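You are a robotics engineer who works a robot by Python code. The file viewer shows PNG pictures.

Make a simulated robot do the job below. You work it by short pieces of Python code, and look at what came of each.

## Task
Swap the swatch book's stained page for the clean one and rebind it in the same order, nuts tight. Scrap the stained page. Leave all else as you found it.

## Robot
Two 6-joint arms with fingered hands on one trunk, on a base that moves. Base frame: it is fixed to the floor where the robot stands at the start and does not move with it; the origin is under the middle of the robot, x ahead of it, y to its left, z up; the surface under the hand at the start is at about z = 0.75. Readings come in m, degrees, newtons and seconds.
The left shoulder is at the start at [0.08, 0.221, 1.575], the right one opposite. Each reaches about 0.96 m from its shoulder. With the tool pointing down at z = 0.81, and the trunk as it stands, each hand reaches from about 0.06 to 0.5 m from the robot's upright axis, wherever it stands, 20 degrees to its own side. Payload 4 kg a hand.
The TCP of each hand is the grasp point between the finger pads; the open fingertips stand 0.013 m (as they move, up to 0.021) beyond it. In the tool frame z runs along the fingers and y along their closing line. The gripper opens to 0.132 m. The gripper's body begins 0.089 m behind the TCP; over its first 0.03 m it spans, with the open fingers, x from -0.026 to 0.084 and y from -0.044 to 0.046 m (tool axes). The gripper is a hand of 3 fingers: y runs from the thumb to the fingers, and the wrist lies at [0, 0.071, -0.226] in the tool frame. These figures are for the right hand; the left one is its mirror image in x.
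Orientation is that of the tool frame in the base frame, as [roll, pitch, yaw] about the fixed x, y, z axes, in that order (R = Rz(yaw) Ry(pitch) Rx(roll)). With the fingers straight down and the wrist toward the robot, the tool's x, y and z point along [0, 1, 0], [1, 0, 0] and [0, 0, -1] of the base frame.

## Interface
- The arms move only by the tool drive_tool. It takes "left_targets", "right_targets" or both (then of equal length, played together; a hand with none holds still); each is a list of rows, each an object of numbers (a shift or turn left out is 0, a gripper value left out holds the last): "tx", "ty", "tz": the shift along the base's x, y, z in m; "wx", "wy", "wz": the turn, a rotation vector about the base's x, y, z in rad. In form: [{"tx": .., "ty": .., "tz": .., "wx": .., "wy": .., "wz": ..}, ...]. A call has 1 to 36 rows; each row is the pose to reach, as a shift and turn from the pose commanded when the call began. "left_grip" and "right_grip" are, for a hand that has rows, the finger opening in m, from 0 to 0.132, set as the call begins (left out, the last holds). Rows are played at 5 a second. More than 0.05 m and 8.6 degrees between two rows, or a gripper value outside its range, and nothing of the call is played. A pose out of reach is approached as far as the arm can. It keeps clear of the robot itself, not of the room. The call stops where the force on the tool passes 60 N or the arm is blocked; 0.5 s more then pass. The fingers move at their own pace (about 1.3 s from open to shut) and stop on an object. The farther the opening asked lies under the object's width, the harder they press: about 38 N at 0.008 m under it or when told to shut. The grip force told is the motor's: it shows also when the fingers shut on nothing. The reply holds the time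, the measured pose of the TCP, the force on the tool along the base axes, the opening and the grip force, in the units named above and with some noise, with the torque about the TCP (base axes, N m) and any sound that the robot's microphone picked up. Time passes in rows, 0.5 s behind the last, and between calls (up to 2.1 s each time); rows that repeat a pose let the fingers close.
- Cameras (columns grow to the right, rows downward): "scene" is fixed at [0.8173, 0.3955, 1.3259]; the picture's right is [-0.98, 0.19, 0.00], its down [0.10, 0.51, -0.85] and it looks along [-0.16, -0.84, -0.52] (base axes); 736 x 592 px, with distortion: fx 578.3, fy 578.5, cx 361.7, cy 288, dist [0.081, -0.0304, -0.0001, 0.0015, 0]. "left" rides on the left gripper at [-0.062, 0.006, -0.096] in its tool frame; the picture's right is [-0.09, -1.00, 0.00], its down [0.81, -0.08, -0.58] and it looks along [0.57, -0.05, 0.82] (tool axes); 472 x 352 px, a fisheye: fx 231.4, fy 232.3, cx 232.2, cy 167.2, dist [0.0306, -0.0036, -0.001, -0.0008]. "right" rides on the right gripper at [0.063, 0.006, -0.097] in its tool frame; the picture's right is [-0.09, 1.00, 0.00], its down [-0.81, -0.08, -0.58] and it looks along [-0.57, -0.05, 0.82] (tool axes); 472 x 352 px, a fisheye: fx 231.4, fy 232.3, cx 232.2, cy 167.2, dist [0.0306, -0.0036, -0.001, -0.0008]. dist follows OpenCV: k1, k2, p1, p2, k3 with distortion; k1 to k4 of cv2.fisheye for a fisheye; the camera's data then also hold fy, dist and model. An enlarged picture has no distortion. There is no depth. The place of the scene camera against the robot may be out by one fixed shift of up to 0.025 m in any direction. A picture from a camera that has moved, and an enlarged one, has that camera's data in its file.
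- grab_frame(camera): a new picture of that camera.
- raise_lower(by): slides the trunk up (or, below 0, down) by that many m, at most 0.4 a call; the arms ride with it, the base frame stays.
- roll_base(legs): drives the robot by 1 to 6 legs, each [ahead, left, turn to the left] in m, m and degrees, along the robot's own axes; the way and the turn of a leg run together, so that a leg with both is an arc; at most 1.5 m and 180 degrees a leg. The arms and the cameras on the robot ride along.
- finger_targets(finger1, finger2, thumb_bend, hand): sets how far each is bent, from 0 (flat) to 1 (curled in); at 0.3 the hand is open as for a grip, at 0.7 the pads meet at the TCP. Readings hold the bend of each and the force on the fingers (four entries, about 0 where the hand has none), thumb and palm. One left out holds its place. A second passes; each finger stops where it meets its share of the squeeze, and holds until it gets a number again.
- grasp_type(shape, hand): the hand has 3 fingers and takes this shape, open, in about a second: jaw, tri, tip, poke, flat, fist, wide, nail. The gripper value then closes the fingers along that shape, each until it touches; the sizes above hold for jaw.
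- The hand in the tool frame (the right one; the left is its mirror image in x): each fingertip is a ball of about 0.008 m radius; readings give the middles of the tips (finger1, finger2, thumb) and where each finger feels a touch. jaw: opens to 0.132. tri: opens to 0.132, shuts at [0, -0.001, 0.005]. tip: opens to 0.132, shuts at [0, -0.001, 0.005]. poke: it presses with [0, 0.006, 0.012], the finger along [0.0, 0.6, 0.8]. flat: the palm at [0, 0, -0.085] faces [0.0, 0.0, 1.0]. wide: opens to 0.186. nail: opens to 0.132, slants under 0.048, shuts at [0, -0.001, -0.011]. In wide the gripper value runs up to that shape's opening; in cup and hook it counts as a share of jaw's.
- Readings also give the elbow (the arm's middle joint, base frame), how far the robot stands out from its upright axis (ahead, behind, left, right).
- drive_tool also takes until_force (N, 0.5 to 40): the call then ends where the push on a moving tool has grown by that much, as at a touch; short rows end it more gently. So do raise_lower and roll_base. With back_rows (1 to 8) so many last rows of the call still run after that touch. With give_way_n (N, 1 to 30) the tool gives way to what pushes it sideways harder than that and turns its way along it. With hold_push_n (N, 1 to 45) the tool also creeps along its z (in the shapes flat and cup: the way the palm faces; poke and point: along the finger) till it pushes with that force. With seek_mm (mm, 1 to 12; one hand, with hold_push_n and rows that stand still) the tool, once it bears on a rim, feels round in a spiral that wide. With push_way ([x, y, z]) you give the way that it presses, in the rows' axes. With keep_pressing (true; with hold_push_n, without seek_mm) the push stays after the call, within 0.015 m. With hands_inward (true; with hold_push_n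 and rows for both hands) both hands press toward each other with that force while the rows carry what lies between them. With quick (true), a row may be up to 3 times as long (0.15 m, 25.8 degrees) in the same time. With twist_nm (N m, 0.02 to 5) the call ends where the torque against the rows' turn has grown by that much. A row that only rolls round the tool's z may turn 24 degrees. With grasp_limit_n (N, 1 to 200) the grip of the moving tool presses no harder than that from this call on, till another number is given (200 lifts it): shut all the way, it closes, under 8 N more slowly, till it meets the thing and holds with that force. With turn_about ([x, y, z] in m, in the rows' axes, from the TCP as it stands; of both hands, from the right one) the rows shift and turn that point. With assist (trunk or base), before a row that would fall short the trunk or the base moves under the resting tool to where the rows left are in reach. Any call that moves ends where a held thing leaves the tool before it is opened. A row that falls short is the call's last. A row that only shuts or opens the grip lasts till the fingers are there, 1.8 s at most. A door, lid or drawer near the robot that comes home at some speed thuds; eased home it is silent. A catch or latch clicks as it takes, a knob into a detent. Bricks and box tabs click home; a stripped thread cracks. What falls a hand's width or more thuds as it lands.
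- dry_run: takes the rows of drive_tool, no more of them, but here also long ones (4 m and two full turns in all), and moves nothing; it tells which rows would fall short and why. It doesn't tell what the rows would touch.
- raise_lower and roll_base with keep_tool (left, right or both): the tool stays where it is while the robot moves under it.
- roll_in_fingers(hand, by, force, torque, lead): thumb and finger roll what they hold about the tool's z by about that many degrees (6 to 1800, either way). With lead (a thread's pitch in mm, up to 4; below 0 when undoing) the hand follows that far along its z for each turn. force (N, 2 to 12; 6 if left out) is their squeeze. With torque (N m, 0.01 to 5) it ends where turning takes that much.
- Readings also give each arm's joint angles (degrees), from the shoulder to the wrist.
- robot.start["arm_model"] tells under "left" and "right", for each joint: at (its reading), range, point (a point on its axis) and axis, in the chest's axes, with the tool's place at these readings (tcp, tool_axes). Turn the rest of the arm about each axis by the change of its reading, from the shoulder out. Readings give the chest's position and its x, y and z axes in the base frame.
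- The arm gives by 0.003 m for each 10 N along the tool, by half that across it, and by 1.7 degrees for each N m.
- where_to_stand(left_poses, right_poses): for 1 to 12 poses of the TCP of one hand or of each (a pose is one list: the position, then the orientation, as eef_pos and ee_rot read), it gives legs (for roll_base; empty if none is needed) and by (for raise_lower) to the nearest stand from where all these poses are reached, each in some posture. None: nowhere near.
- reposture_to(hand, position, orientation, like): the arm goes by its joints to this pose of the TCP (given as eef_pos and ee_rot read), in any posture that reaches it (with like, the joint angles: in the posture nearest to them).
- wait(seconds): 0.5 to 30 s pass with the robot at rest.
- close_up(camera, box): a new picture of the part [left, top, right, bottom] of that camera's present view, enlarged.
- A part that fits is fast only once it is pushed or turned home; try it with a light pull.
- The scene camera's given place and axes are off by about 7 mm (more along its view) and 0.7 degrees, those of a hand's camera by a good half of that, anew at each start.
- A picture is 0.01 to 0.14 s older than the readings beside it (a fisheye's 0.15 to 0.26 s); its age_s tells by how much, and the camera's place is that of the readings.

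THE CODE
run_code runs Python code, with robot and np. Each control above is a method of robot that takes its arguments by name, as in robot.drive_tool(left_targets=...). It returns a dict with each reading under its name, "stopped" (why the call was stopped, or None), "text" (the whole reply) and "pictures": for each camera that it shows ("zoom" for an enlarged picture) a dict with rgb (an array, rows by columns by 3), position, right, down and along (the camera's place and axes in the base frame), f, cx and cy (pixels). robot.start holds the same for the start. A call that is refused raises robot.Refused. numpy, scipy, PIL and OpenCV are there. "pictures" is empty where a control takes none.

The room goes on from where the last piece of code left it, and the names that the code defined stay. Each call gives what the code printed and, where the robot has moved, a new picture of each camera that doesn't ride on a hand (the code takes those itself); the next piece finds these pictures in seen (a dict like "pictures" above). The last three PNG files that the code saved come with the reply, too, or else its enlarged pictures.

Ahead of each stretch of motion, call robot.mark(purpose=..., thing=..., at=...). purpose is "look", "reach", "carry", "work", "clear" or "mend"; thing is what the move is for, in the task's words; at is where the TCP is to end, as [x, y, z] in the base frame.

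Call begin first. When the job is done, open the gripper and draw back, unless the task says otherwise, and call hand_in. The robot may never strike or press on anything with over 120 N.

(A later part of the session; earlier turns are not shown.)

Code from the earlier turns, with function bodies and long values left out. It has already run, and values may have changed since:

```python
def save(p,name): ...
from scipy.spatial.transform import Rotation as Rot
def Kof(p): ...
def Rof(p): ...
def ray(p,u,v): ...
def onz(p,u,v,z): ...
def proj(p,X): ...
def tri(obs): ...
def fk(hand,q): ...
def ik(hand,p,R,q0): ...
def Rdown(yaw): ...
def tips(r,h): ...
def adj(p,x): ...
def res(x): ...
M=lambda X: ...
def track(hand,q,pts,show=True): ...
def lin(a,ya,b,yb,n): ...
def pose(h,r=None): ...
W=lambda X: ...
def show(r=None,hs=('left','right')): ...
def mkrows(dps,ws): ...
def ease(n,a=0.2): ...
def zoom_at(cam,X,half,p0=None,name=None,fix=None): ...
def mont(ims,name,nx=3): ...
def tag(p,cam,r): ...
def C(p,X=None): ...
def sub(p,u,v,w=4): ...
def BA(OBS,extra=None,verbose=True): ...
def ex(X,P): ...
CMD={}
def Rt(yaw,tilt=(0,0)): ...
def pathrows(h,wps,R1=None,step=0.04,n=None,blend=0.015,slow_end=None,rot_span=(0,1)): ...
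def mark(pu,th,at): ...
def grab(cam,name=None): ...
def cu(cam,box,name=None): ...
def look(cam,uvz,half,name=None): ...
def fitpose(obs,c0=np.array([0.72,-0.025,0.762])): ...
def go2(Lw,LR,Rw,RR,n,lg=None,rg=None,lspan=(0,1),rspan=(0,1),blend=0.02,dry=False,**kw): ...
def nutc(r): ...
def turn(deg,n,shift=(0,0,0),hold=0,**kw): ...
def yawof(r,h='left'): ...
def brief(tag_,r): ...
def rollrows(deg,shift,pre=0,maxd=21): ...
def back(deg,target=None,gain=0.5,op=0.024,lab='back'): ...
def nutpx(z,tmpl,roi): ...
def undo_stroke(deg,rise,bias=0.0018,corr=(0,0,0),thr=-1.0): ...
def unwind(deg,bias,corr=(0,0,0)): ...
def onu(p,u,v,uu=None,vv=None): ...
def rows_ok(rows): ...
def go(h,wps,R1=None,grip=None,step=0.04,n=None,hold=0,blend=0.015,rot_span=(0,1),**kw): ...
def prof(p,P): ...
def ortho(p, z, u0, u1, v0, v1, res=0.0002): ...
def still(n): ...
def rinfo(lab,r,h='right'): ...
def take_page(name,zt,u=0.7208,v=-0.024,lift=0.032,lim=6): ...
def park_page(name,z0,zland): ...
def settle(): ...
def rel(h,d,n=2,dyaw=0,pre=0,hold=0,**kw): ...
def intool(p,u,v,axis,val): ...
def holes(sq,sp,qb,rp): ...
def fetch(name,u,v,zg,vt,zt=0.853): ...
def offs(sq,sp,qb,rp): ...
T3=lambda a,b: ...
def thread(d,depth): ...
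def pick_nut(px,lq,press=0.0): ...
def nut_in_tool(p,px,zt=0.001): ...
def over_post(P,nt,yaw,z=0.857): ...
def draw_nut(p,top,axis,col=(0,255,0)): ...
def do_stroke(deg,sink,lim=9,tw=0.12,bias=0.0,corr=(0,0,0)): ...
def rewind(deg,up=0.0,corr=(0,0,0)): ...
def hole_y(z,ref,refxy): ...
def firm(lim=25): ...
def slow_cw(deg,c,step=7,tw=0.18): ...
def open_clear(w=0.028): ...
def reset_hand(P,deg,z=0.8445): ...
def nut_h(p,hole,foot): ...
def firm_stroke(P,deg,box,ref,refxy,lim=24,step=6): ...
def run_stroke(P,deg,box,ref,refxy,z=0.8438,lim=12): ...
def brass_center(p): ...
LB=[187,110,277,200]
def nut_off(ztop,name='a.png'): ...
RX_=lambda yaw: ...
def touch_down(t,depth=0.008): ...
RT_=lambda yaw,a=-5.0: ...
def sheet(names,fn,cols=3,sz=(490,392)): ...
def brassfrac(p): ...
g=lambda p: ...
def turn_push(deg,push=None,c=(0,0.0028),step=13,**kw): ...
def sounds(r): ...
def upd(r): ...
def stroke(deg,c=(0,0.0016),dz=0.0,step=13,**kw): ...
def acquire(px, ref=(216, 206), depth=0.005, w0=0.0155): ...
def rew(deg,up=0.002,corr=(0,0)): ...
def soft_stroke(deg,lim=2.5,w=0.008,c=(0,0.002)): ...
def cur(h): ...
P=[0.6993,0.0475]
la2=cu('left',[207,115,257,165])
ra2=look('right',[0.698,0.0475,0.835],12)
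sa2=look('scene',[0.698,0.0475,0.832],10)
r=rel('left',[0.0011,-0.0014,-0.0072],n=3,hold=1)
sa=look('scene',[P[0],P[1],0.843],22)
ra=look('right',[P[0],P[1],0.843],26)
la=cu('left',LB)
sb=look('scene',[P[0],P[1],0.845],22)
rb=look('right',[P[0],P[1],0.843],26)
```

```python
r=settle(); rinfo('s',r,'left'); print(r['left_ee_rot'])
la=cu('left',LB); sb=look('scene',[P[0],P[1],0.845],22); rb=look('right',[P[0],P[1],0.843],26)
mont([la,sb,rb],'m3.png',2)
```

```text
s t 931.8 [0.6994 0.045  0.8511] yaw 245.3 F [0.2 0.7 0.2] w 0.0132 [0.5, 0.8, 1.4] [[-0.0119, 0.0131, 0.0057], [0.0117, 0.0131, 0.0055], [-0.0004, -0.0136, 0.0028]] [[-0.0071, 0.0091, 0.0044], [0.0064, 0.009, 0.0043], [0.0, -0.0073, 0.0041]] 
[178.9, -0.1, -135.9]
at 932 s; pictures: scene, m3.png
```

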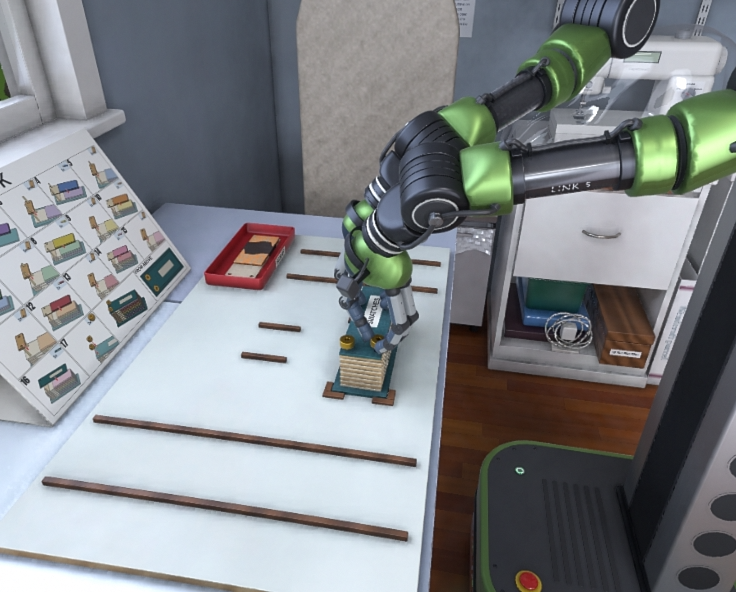

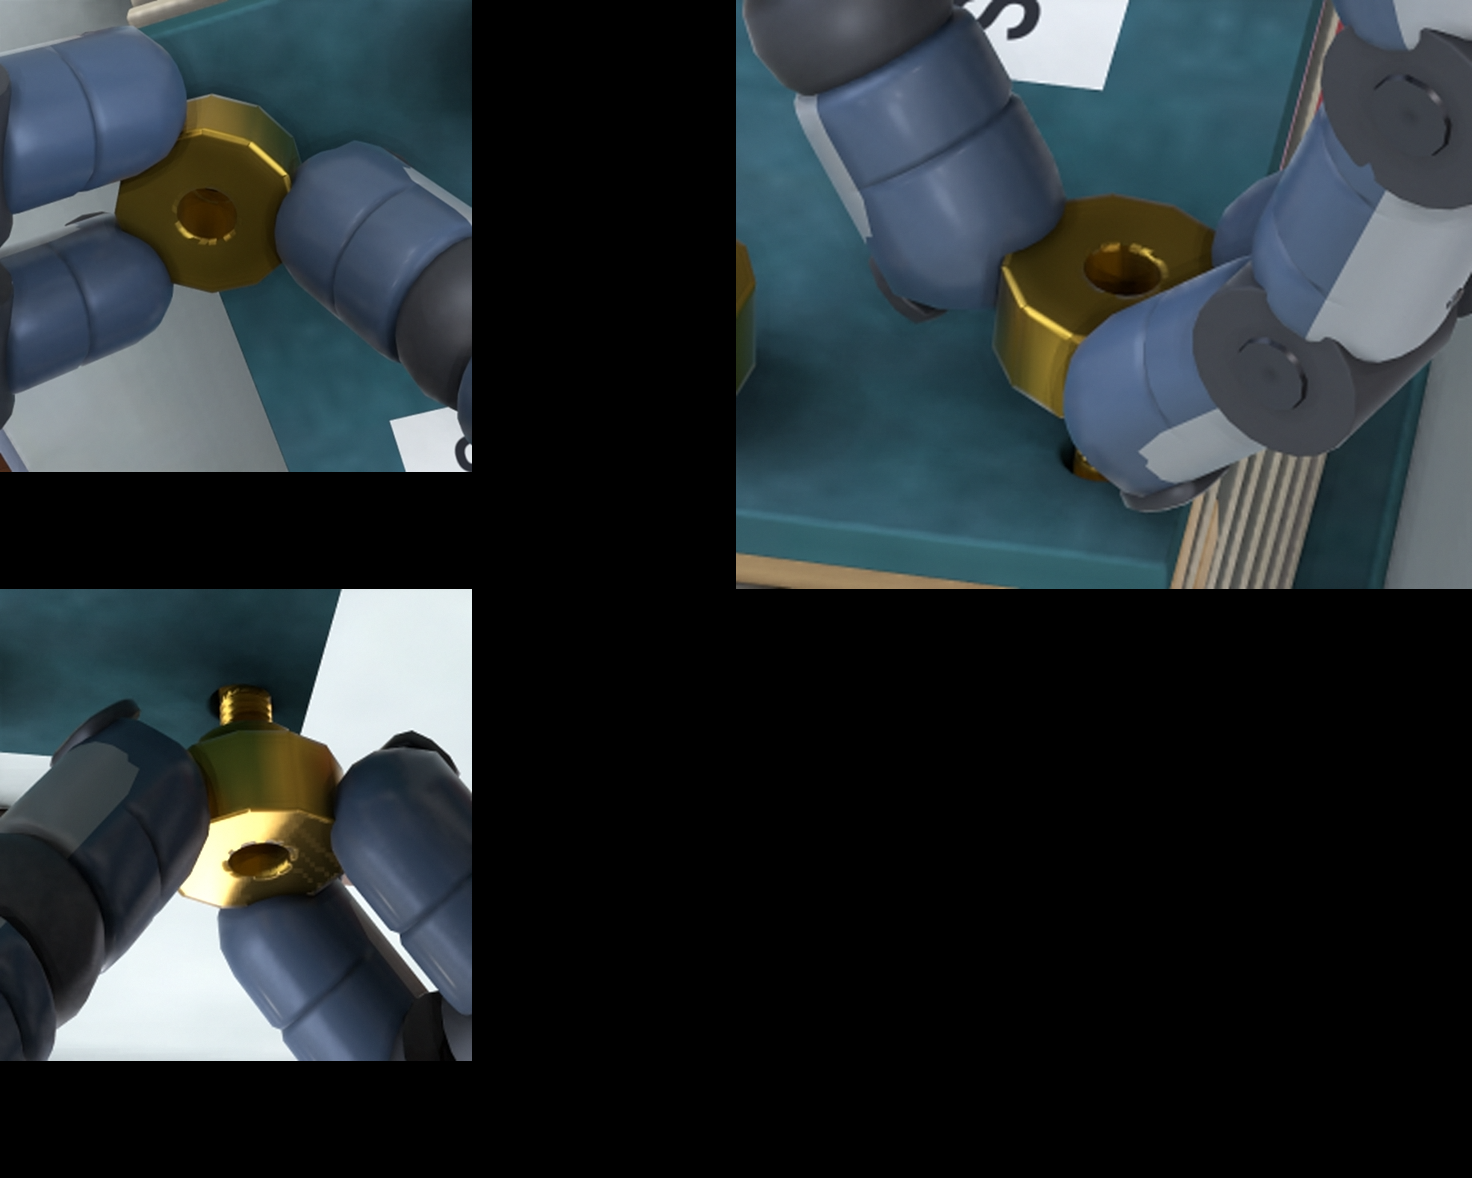

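```python
print('S+R', T3((rb,260,271),(sb,386,270)),'L+R',T3((rb,260,271),(la,207,214)))
mark('work','near nut onto its thread',[0.7005,0.045,0.849])
dl=W([0.0012,-0.0003,-0.002]); 
r=upd(robot.drive_tool(left_targets=mkrows([dl*k for k in (0.4,0.8,1,1)],[[0,0,0]]*4),right_targets=mkrows([[0,0,-0.0065*k] for k in (0.4,0.75,1,1)],[[0,0,0]]*4))); CMD.clear()
rinfo('L',r,'left'); rinfo('R',r,'right')
la=cu('left',LB); sb=look('scene',[P[0],P[1],0.845],22); rb=look('right',[P[0],P[1],0.843],26)
mont([la,sb,rb],'m1.png',2)
```

```text
S+R [0.6973 0.0475 0.8485] L+R [0.698  0.0472 0.8483]
L t 933.0 [0.7022 0.0453 0.8487] yaw 245.3 F [-0.1 -1.2 -0.4] w 0.0122 [0.5, 0.5, 0.8] [[-0.0119, 0.0131, 0.0057], [0.0115, 0.0122, 0.0041], [0.0, -0.0128, 0.0029]] [[-0.0069, 0.0088, 0.0049], [0.0076, 0.0088, 0.0038], [0.0001, -0.0066, 0.0029]] 
R t 933.0 [ 0.7224 -0.0587  0.8433] yaw 279.9 F [-1.5 -0.3  7.3] w 0.0198 [5.1, 0.1, 2.4] [[0.0118, 0.0177, 0.0051], [-0.0123, 0.0174, 0.0048], [0.0005, -0.0193, 0.0046]] [[0.0114, 0.0172, 0.0141], None, [0.0018, -0.0198, 0.0151]]
at 933 s; pictures: scene, m1.png
```

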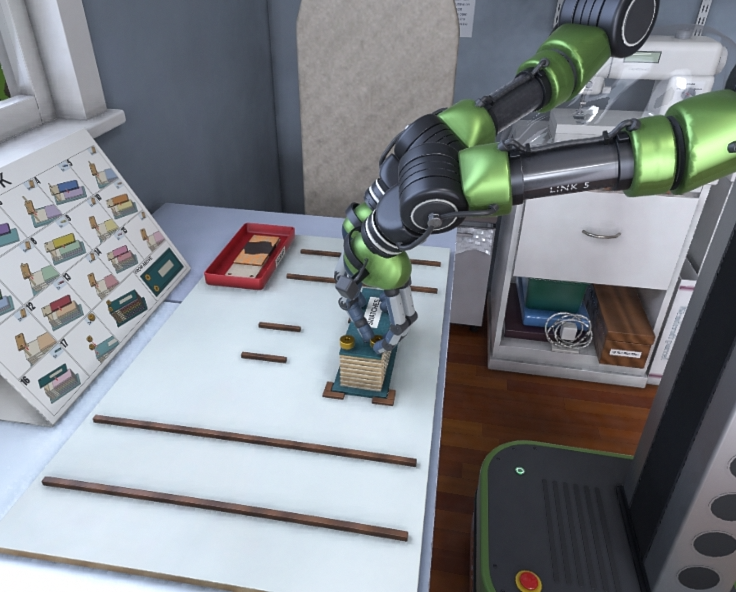

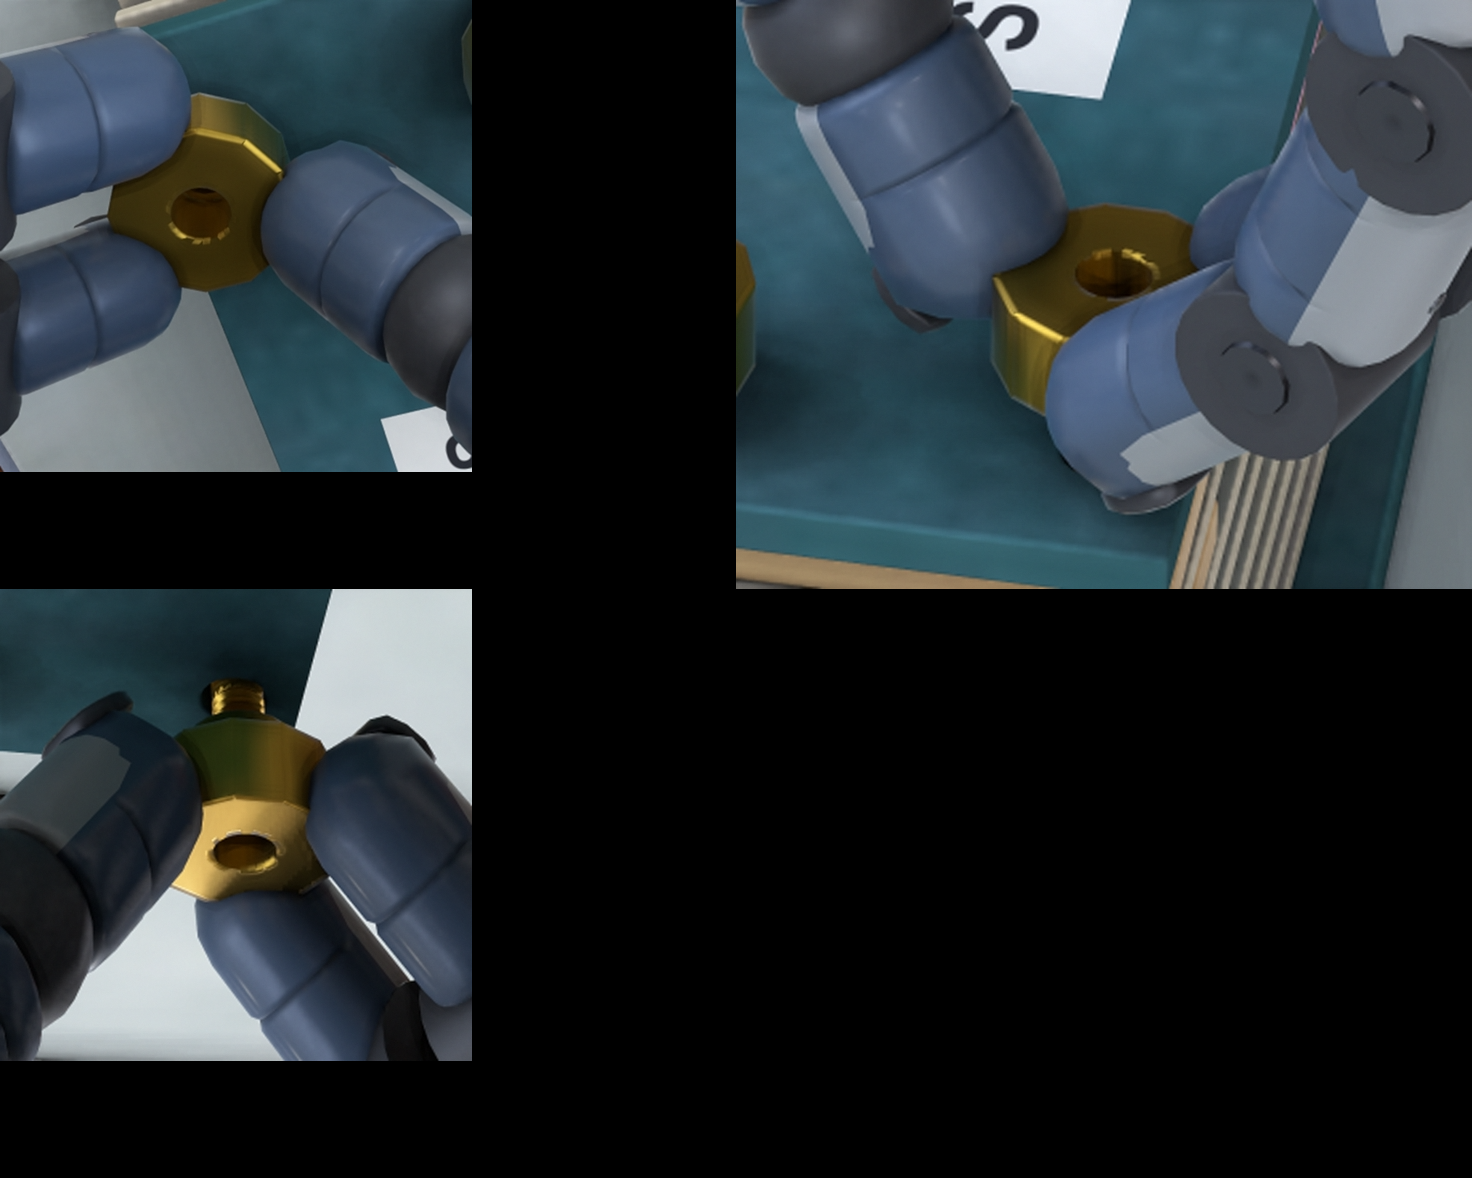

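```python
mark('work','screw the near nut down',[0.7005,0.046,0.8445])
l0=cu('left',LB)
r=stroke(-100,c=(-0.0003,0.003),step=12.5,dz=-0.001)
la=cu('left',LB); sb=look('scene',[P[0],P[1],0.845],22); rb=look('right',[P[0],P[1],0.843],26)
mont([l0,la,sb,rb],'m2.png',2)
```

```text
turn t 935.1 [0.6983 0.0439 0.8491] yaw 145.0 F [-0.9  0.1 -0.3] w 0.0117 [1.5, 1.5, 2.2] [[-0.0119, 0.0131, 0.0057], [0.0117, 0.0115, 0.0056], [0.0, -0.0128, 0.0029]] [[-0.0101, 0.0093, 0.0046], [0.007, 0.009, 0.0048], [0.001, -0.0072, 0.0025]] 
   T [0.02, 0.0, -0.01] motor 3.0 rad 15.4 [-0.8  2.5]
at 935 s; pictures: scene, m2.png
```

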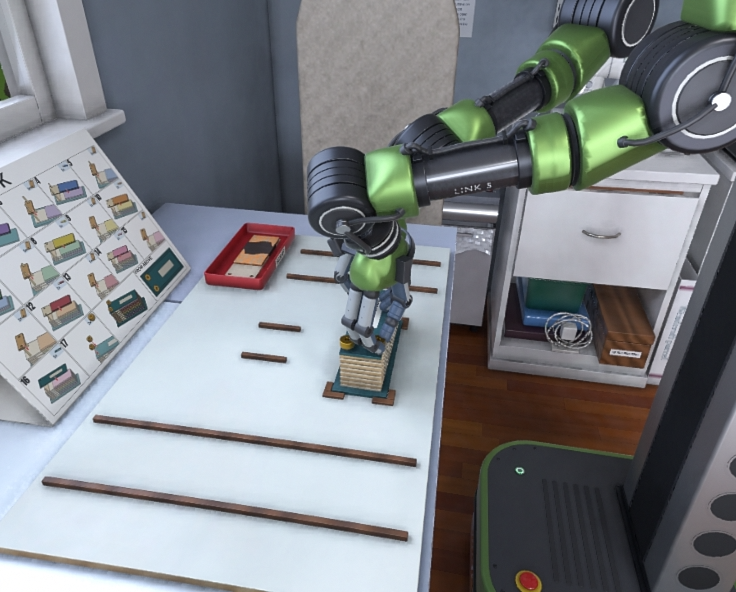

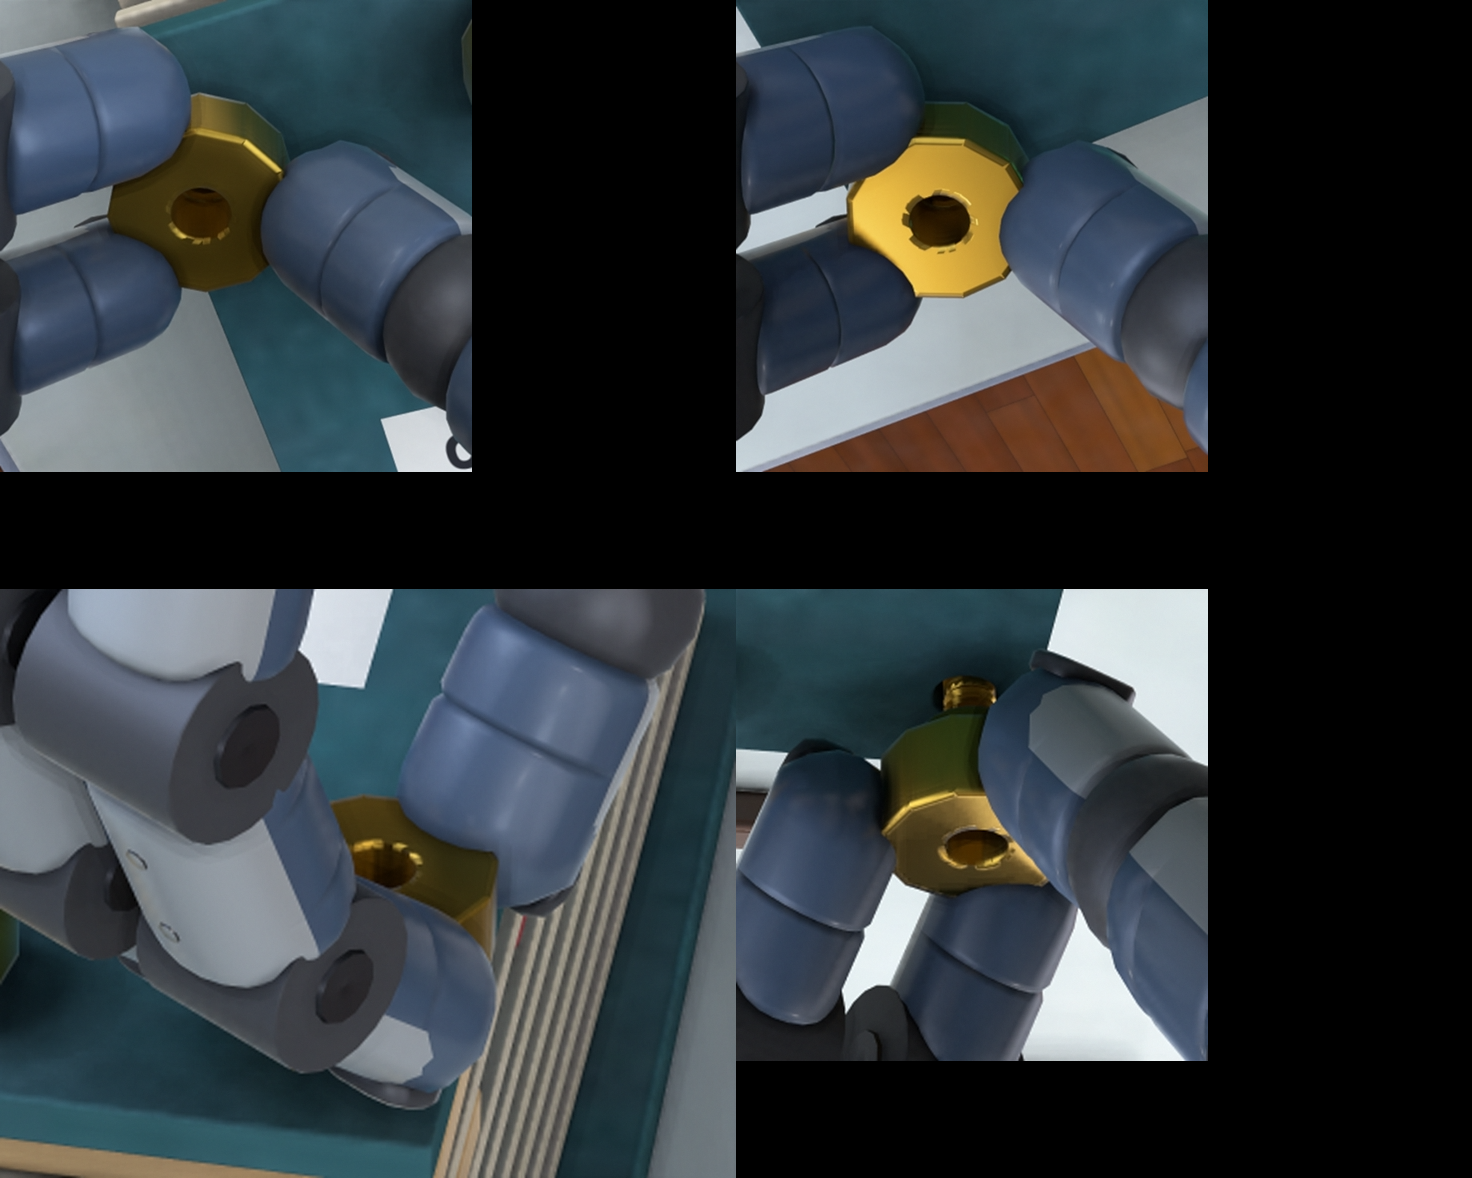

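```python
def pivrows(deg,n,c=(-0.0003,0.0027),pre=0,shift=(0,0,0),arc=0.0):
    piv=pose('left')[1]@np.array([c[0],c[1],0]); ws=[np.array([0,0,np.radians(deg)*k/n]) for k in range(1,n+1)]
    up=[arc*min(1,(n-k)/1.5) for k in range(1,n+1)]
    dps=[piv-Rot.from_rotvec(w).apply(piv)+W(shift)*min(1,(k+1)/max(1,n-1))+[0,0,up[k]] for k,w in enumerate(ws)]
    return mkrows([[0,0,arc*0.8]]*pre+dps,[[0,0,0]]*pre+ws)
def back_(deg,shift=(0,0,0),arc=0.0,w=0.022):
    n=int(np.ceil(abs(deg)/20.01))
    r=upd(robot.drive_tool(left_targets=pivrows(deg,n,pre=1,shift=shift,arc=arc),left_grip=w)); rinfo('back',r,'left'); return r
def fwd_(deg,lim=2.5,w=0.008,pre=2,step=16.7,**kw):
    n=int(np.ceil(abs(deg)/step))
    r=upd(robot.drive_tool(left_targets=pivrows(-deg,n,pre=pre),left_grip=w,grasp_limit_n=lim,**kw)); rinfo('turn',r,'left'); print('   T',r['left_ft_torque'],'rad %.1f'%(nutc(r)[1]*1000),(nutc(r)[0]*1000).round(1),'Fr',r['right_wrist_force']); return r
NB2=[356,325,400,360]
r=back_(100,shift=(-0.0005,0,-0.001))
n0=cu('scene',NB2); l0=cu('left',LB); r0=look('right',[P[0],P[1],0.843],26)
mont([l0,n0,r0],'m3.png',2)
```

```text
back t 937.6 [0.7017 0.0439 0.8471] yaw 244.8 F [-0.4  0.1 -0.3] w 0.0233 [0.1, 0.0, 0.0] [[-0.0121, 0.0189, 0.0051], [0.0121, 0.0193, 0.0052], [-0.0003, -0.0185, 0.0025]] None
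at 938 s; pictures: scene, m3.png
```

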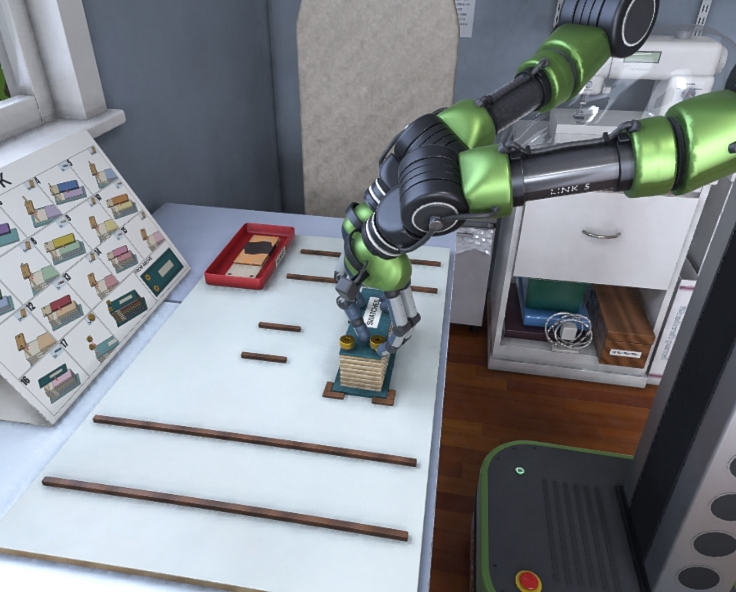

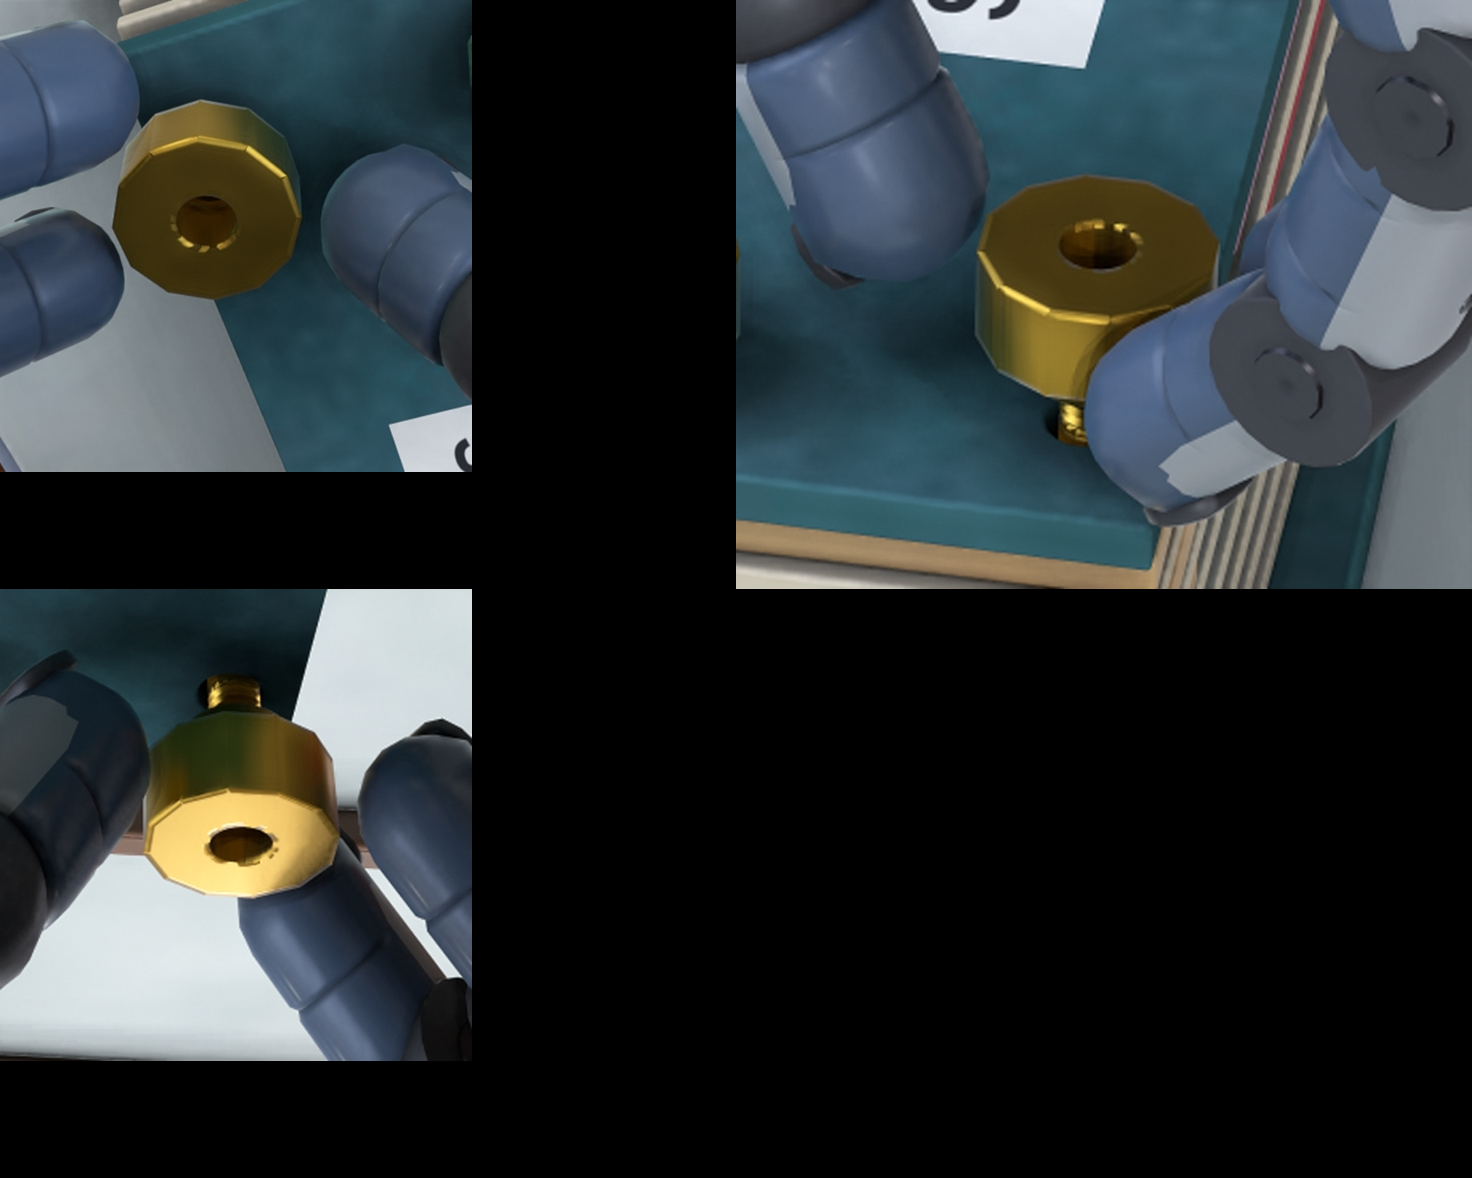

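```python
NXY=(362,246); ims=[]
for k in range(2):
    r=fwd_(100,step=12.6); ims.append(cu('left',LB))
    if r['stopped'] or abs(yawof(r,'left')-145)>3: break
    r=back_(100); ims.append(cu('left',LB)); n1=cu('scene',NB2); print('hole',hole_y(n1,n0,NXY))
    if r['stopped'] or abs(yawof(r,'left')-245)>3: break
mont(ims,'m1.png',2)
```

```text
turn t 940.5 [0.6972 0.0444 0.846 ] yaw 144.9 F [ 1.4  1.2 -0.5] w 0.0114 [2.6, 1.5, 2.5] [[-0.0122, 0.014, 0.0044], [0.0122, 0.014, 0.0051], [0.0, -0.015, 0.004]] [[-0.0082, 0.0085, 0.0049], [0.0054, 0.0089, 0.0049], [0.0013, -0.0079, 0.0035]] 
   T [0.01, 0.04, 0.01] rad 17.1 [0.  2.1] Fr [-0.5, -1.4, 7.5]
back t 943.1 [0.7026 0.0439 0.8475] yaw 245.1 F [ 0.3 -0.3 -0.4] w 0.0213 [0.0, 0.0, 0.0] [[-0.0115, 0.0192, 0.0046], [0.012, 0.0194, 0.0059], [0.0002, -0.0201, 0.005]] None 
hole (-1, 4, 0.93)
turn t 946.0 [0.6967 0.0434 0.8475] yaw 145.1 F [-0.3  0.5  2. ] w 0.0126 [0.0, 0.0, 0.0] [[-0.0127, 0.0159, 0.0052], [0.0119, 0.0135, 0.0052], [-0.0001, -0.0155, 0.0031]] None 
   T [-0.02, 0.0, 0.02] rad 17.7 [-1.6  2.1] Fr [-0.6, 0.3, 6.9]
back t 948.2 [0.7016 0.044  0.8471] yaw 245.1 F [ 0.8 -0.3 -0.3] w 0.0217 [0.0, 0.0, 0.1] [[-0.0122, 0.0189, 0.0046], [0.0121, 0.0189, 0.0049], [-0.0008, -0.0197, 0.0034]] None 
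hole (-1, 7, 0.93)
at 948 s; pictures: scene, m1.png
```

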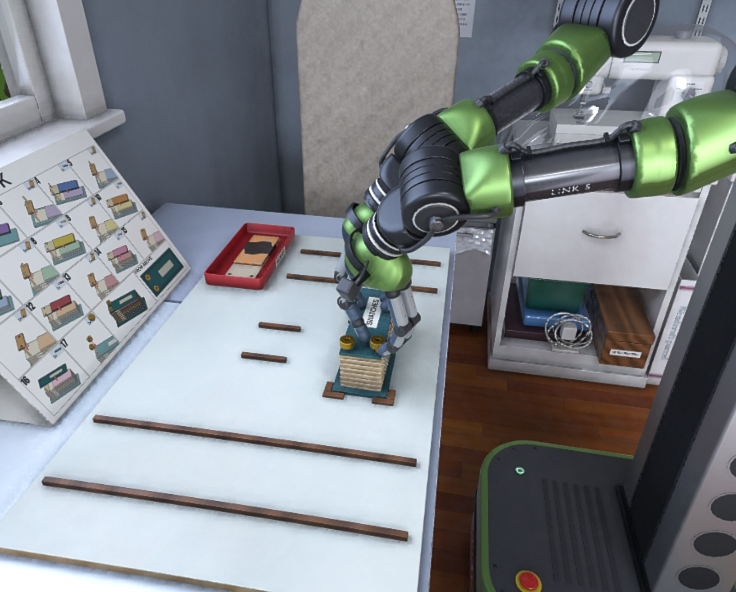

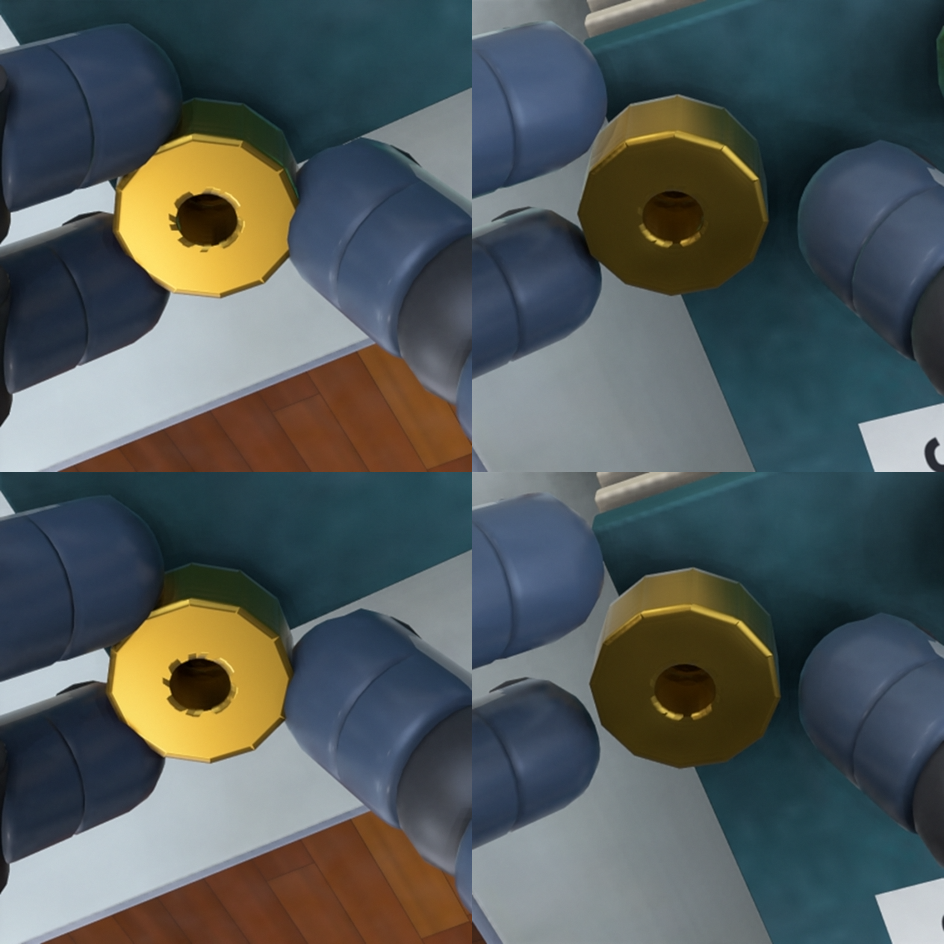

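```python
HS=[0,4,7]
def run_near(n,zmin=0.8445,arc=0.0):
    ims=[]
    for k in range(n):
        r=fwd_(100,step=14.3); l1=cu('left',LB)
        if r['stopped'] or abs(yawof(r,'left')-145)>3 or np.linalg.norm(r['left_wrist_force'])>7 or nutc(r)[1]<0.0135: ims.append(l1); print('ABORT'); break
        ZC[0]-=0.00027; dz=-0.00027 if ZC[0]>zmin else 0
        r=back_(100,shift=(0,0,dz),arc=arc); l2=cu('left',LB); n1=cu('scene',NB2); h=hole_y(n1,n0,NXY); HS.append(h[1]); print('hole',h)
        ims=[l1,l2,n1]
        if r['stopped'] or abs(yawof(r,'left')-245)>3 or np.linalg.norm(r['left_wrist_force'])>4: print('ABORT'); break
        if HS[-1]-HS[-3]<2: print('no progress'); break
    mont(ims,'m%d.png'%(int(r['t'])),2); print(HS)
ZC=[0.8470]
run_near(8)
```

```text
turn t 951.0 [0.6975 0.044  0.8472] yaw 145.0 F [-0.2  1.1 -0.7] w 0.0118 [1.4, 2.2, 2.6] [[-0.012, 0.015, 0.0047], [0.0127, 0.0133, 0.0053], [-0.0006, -0.0138, 0.0038]] [[-0.006, 0.0095, 0.0051], [0.0065, 0.0086, 0.0054], [0.0001, -0.0073, 0.0039]] 
   T [0.01, -0.02, 0.02] rad 16.7 [-0.4  2.9] Fr [-0.1, 0.1, 6.8]
back t 953.4 [0.7017 0.0435 0.8462] yaw 245.1 F [ 0.1 -0.2 -0.1] w 0.0206 [0.0, 0.0, 0.0] [[-0.0119, 0.0196, 0.0051], [0.0123, 0.0187, 0.0056], [0.0001, -0.02, 0.0044]] None 
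hole (-3, 9, 0.93)
turn t 956.2 [0.6958 0.0442 0.8457] yaw 145.1 F [ 0.3 -0.4 -0.8] w 0.0114 [1.8, 2.1, 3.1] [[-0.012, 0.0151, 0.0048], [0.0117, 0.013, 0.0053], [-0.0001, -0.0152, 0.0044]] [[-0.0074, 0.0095, 0.005], [0.0069, 0.0093, 0.0047], [-0.0001, -0.0075, 0.0037]] 
   T [0.0, -0.01, 0.03] rad 17.1 [-1.2  1.8] Fr [-0.2, -0.8, 6.1]
back t 958.6 [0.7017 0.0452 0.8471] yaw 245.1 F [1.7 0.  0.1] w 0.0209 [0.0, 0.1, 0.1] [[-0.0127, 0.0187, 0.0043], [0.012, 0.0191, 0.0054], [0.0007, -0.02, 0.0043]] None 
hole (0, 12, 0.92)
turn t 961.3 [0.6971 0.0444 0.8466] yaw 145.0 F [ 0.2 -0.2 -0.5] w 0.011 [1.4, 1.8, 2.8] [[-0.012, 0.0147, 0.0055], [0.0121, 0.0131, 0.0051], [0.001, -0.0143, 0.0048]] [[-0.0073, 0.0111, 0.0045], [0.0068, 0.009, 0.0055], [0.0001, -0.0074, 0.0052]] 
   T [0.01, -0.02, 0.03] rad 16.7 [-0.7  2.3] Fr [-0.1, -0.7, 6.7]
back t 963.7 [0.7004 0.0441 0.8462] yaw 245.1 F [ 0.  -0.3  0.3] w 0.0209 [0.0, 0.0, 0.0] [[-0.0119, 0.0186, 0.0054], [0.0116, 0.0181, 0.0048], [0.0002, -0.021, 0.0056]] None 
hole (-1, 15, 0.94)
turn t 966.5 [0.6967 0.0442 0.846 ] yaw 145.3 F [0.1 1.  0.6] w 0.0111 [2.4, 2.2, 2.2] [[-0.0118, 0.0147, 0.0053], [0.0116, 0.0133, 0.0051], [0.0004, -0.0148, 0.0039]] [[-0.0068, 0.01, 0.0063], [0.0075, 0.0094, 0.0045], [-0.0002, -0.0072, 0.0037]] 
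   T [0.02, -0.02, 0.02] rad 16.8 [-0.8  2. ] Fr [-0.4, -0.6, 7.2]
back t 968.9 [0.7006 0.045  0.8461] yaw 245.2 F [ 0.1 -0.2  0.3] w 0.0207 [0.0, 0.0, 0.1] [[-0.0121, 0.0185, 0.0046], [0.0118, 0.019, 0.0061], [-0.0002, -0.02, 0.0036]] None 
hole (-1, 17, 0.93)
turn t 971.8 [0.6974 0.0443 0.8461] yaw 144.9 F [-0.7  0.7 -0.4] w 0.012 [1.7, 2.2, 1.9] [[-0.0118, 0.0149, 0.0044], [0.0122, 0.0134, 0.0049], [-0.0002, -0.0152, 0.0046]] [[-0.0079, 0.0106, 0.0046], [0.0068, 0.0084, 0.0048], [0.0008, -0.007, 0.0038]] 
   T [0.0, -0.03, 0.01] rad 17.1 [-0.6  1.9] Fr [-0.4, -0.7, 6.1]
back t 974.2 [0.7006 0.044  0.8458] yaw 245.2 F [-0.  -0.2 -0.3] w 0.0211 [0.0, 0.0, 0.0] [[-0.012, 0.0188, 0.0046], [0.0117, 0.0193, 0.0054], [0.0002, -0.0198, 0.0043]] None 
hole (-2, 19, 0.93)
turn t 977.0 [0.6972 0.0448 0.8452] yaw 144.9 F [-0.3  0.7  0.6] w 0.0115 [1.8, 2.0, 2.0] [[-0.012, 0.0149, 0.0059], [0.0122, 0.0135, 0.0048], [0.0, -0.0156, 0.0033]] [[-0.0073, 0.0104, 0.0054], [0.0069, 0.0088, 0.0047], [-0.0004, -0.0067, 0.0043]] 
   T [0.03, -0.04, 0.04] rad 17.4 [-0.6  1.8] Fr [-0.4, -0.5, 6.9]
back t 979.7 [0.7018 0.0449 0.8448] yaw 245.0 F [-0.2 -0.2 -1. ] w 0.0219 [0.0, 0.0, 0.1] [[-0.0122, 0.019, 0.005], [0.0119, 0.019, 0.0063], [-0.0004, -0.0204, 0.0039]] None 
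hole (-1, 22, 0.92)
turn t 982.6 [0.6972 0.0438 0.8458] yaw 144.8 F [-0.7  1.1 -0.4] w 0.0122 [1.5, 2.3, 2.2] [[-0.0118, 0.0148, 0.0049], [0.0116, 0.0132, 0.0056], [0.0006, -0.0151, 0.0039]] [[-0.0067, 0.0095, 0.0045], [0.0073, 0.009, 0.005], [0.0013, -0.0073, 0.0037]] 
   T [0.03, 0.02, -0.01] rad 17.0 [-0.9  1.8] Fr [-0.1, -0.2, 6.2]
back t 985.0 [0.7015 0.0449 0.8467] yaw 245.0 F [-0.5  0.   0.4] w 0.0213 [0.1, 0.0, 0.0] [[-0.0122, 0.019, 0.005], [0.0122, 0.019, 0.0043], [0.0003, -0.0197, 0.004]] None 
hole (-2, 24, 0.93)
turn t 987.8 [0.6974 0.0445 0.8456] yaw 145.1 F [ 0.4 -1.1  0.6] w 0.0104 [2.0, 1.3, 2.9] [[-0.0124, 0.0137, 0.0058], [0.0111, 0.0139, 0.0052], [-0.0004, -0.0146, 0.004]] [[-0.0065, 0.0099, 0.0064], [0.0074, 0.0081, 0.0053], [0.0005, -0.0069, 0.0043]] 
   T [-0.01, 0.03, 0.03] rad 16.6 [-0.5  2. ] Fr [-0.2, -0.1, 5.8]
back t 990.3 [0.7009 0.0451 0.8446] yaw 244.9 F [ 0.4  0.1 -0.2] w 0.0234 [0.1, 0.0, 0.0] [[-0.0121, 0.0194, 0.0047], [0.0119, 0.0174, 0.0048], [0.0004, -0.0205, 0.0046]] None 
hole (-2, 26, 0.92)
[0, 4, 7, 9, 12, 15, 17, 19, 22, 24, 26]
at 990 s; pictures: scene, m990.png
```

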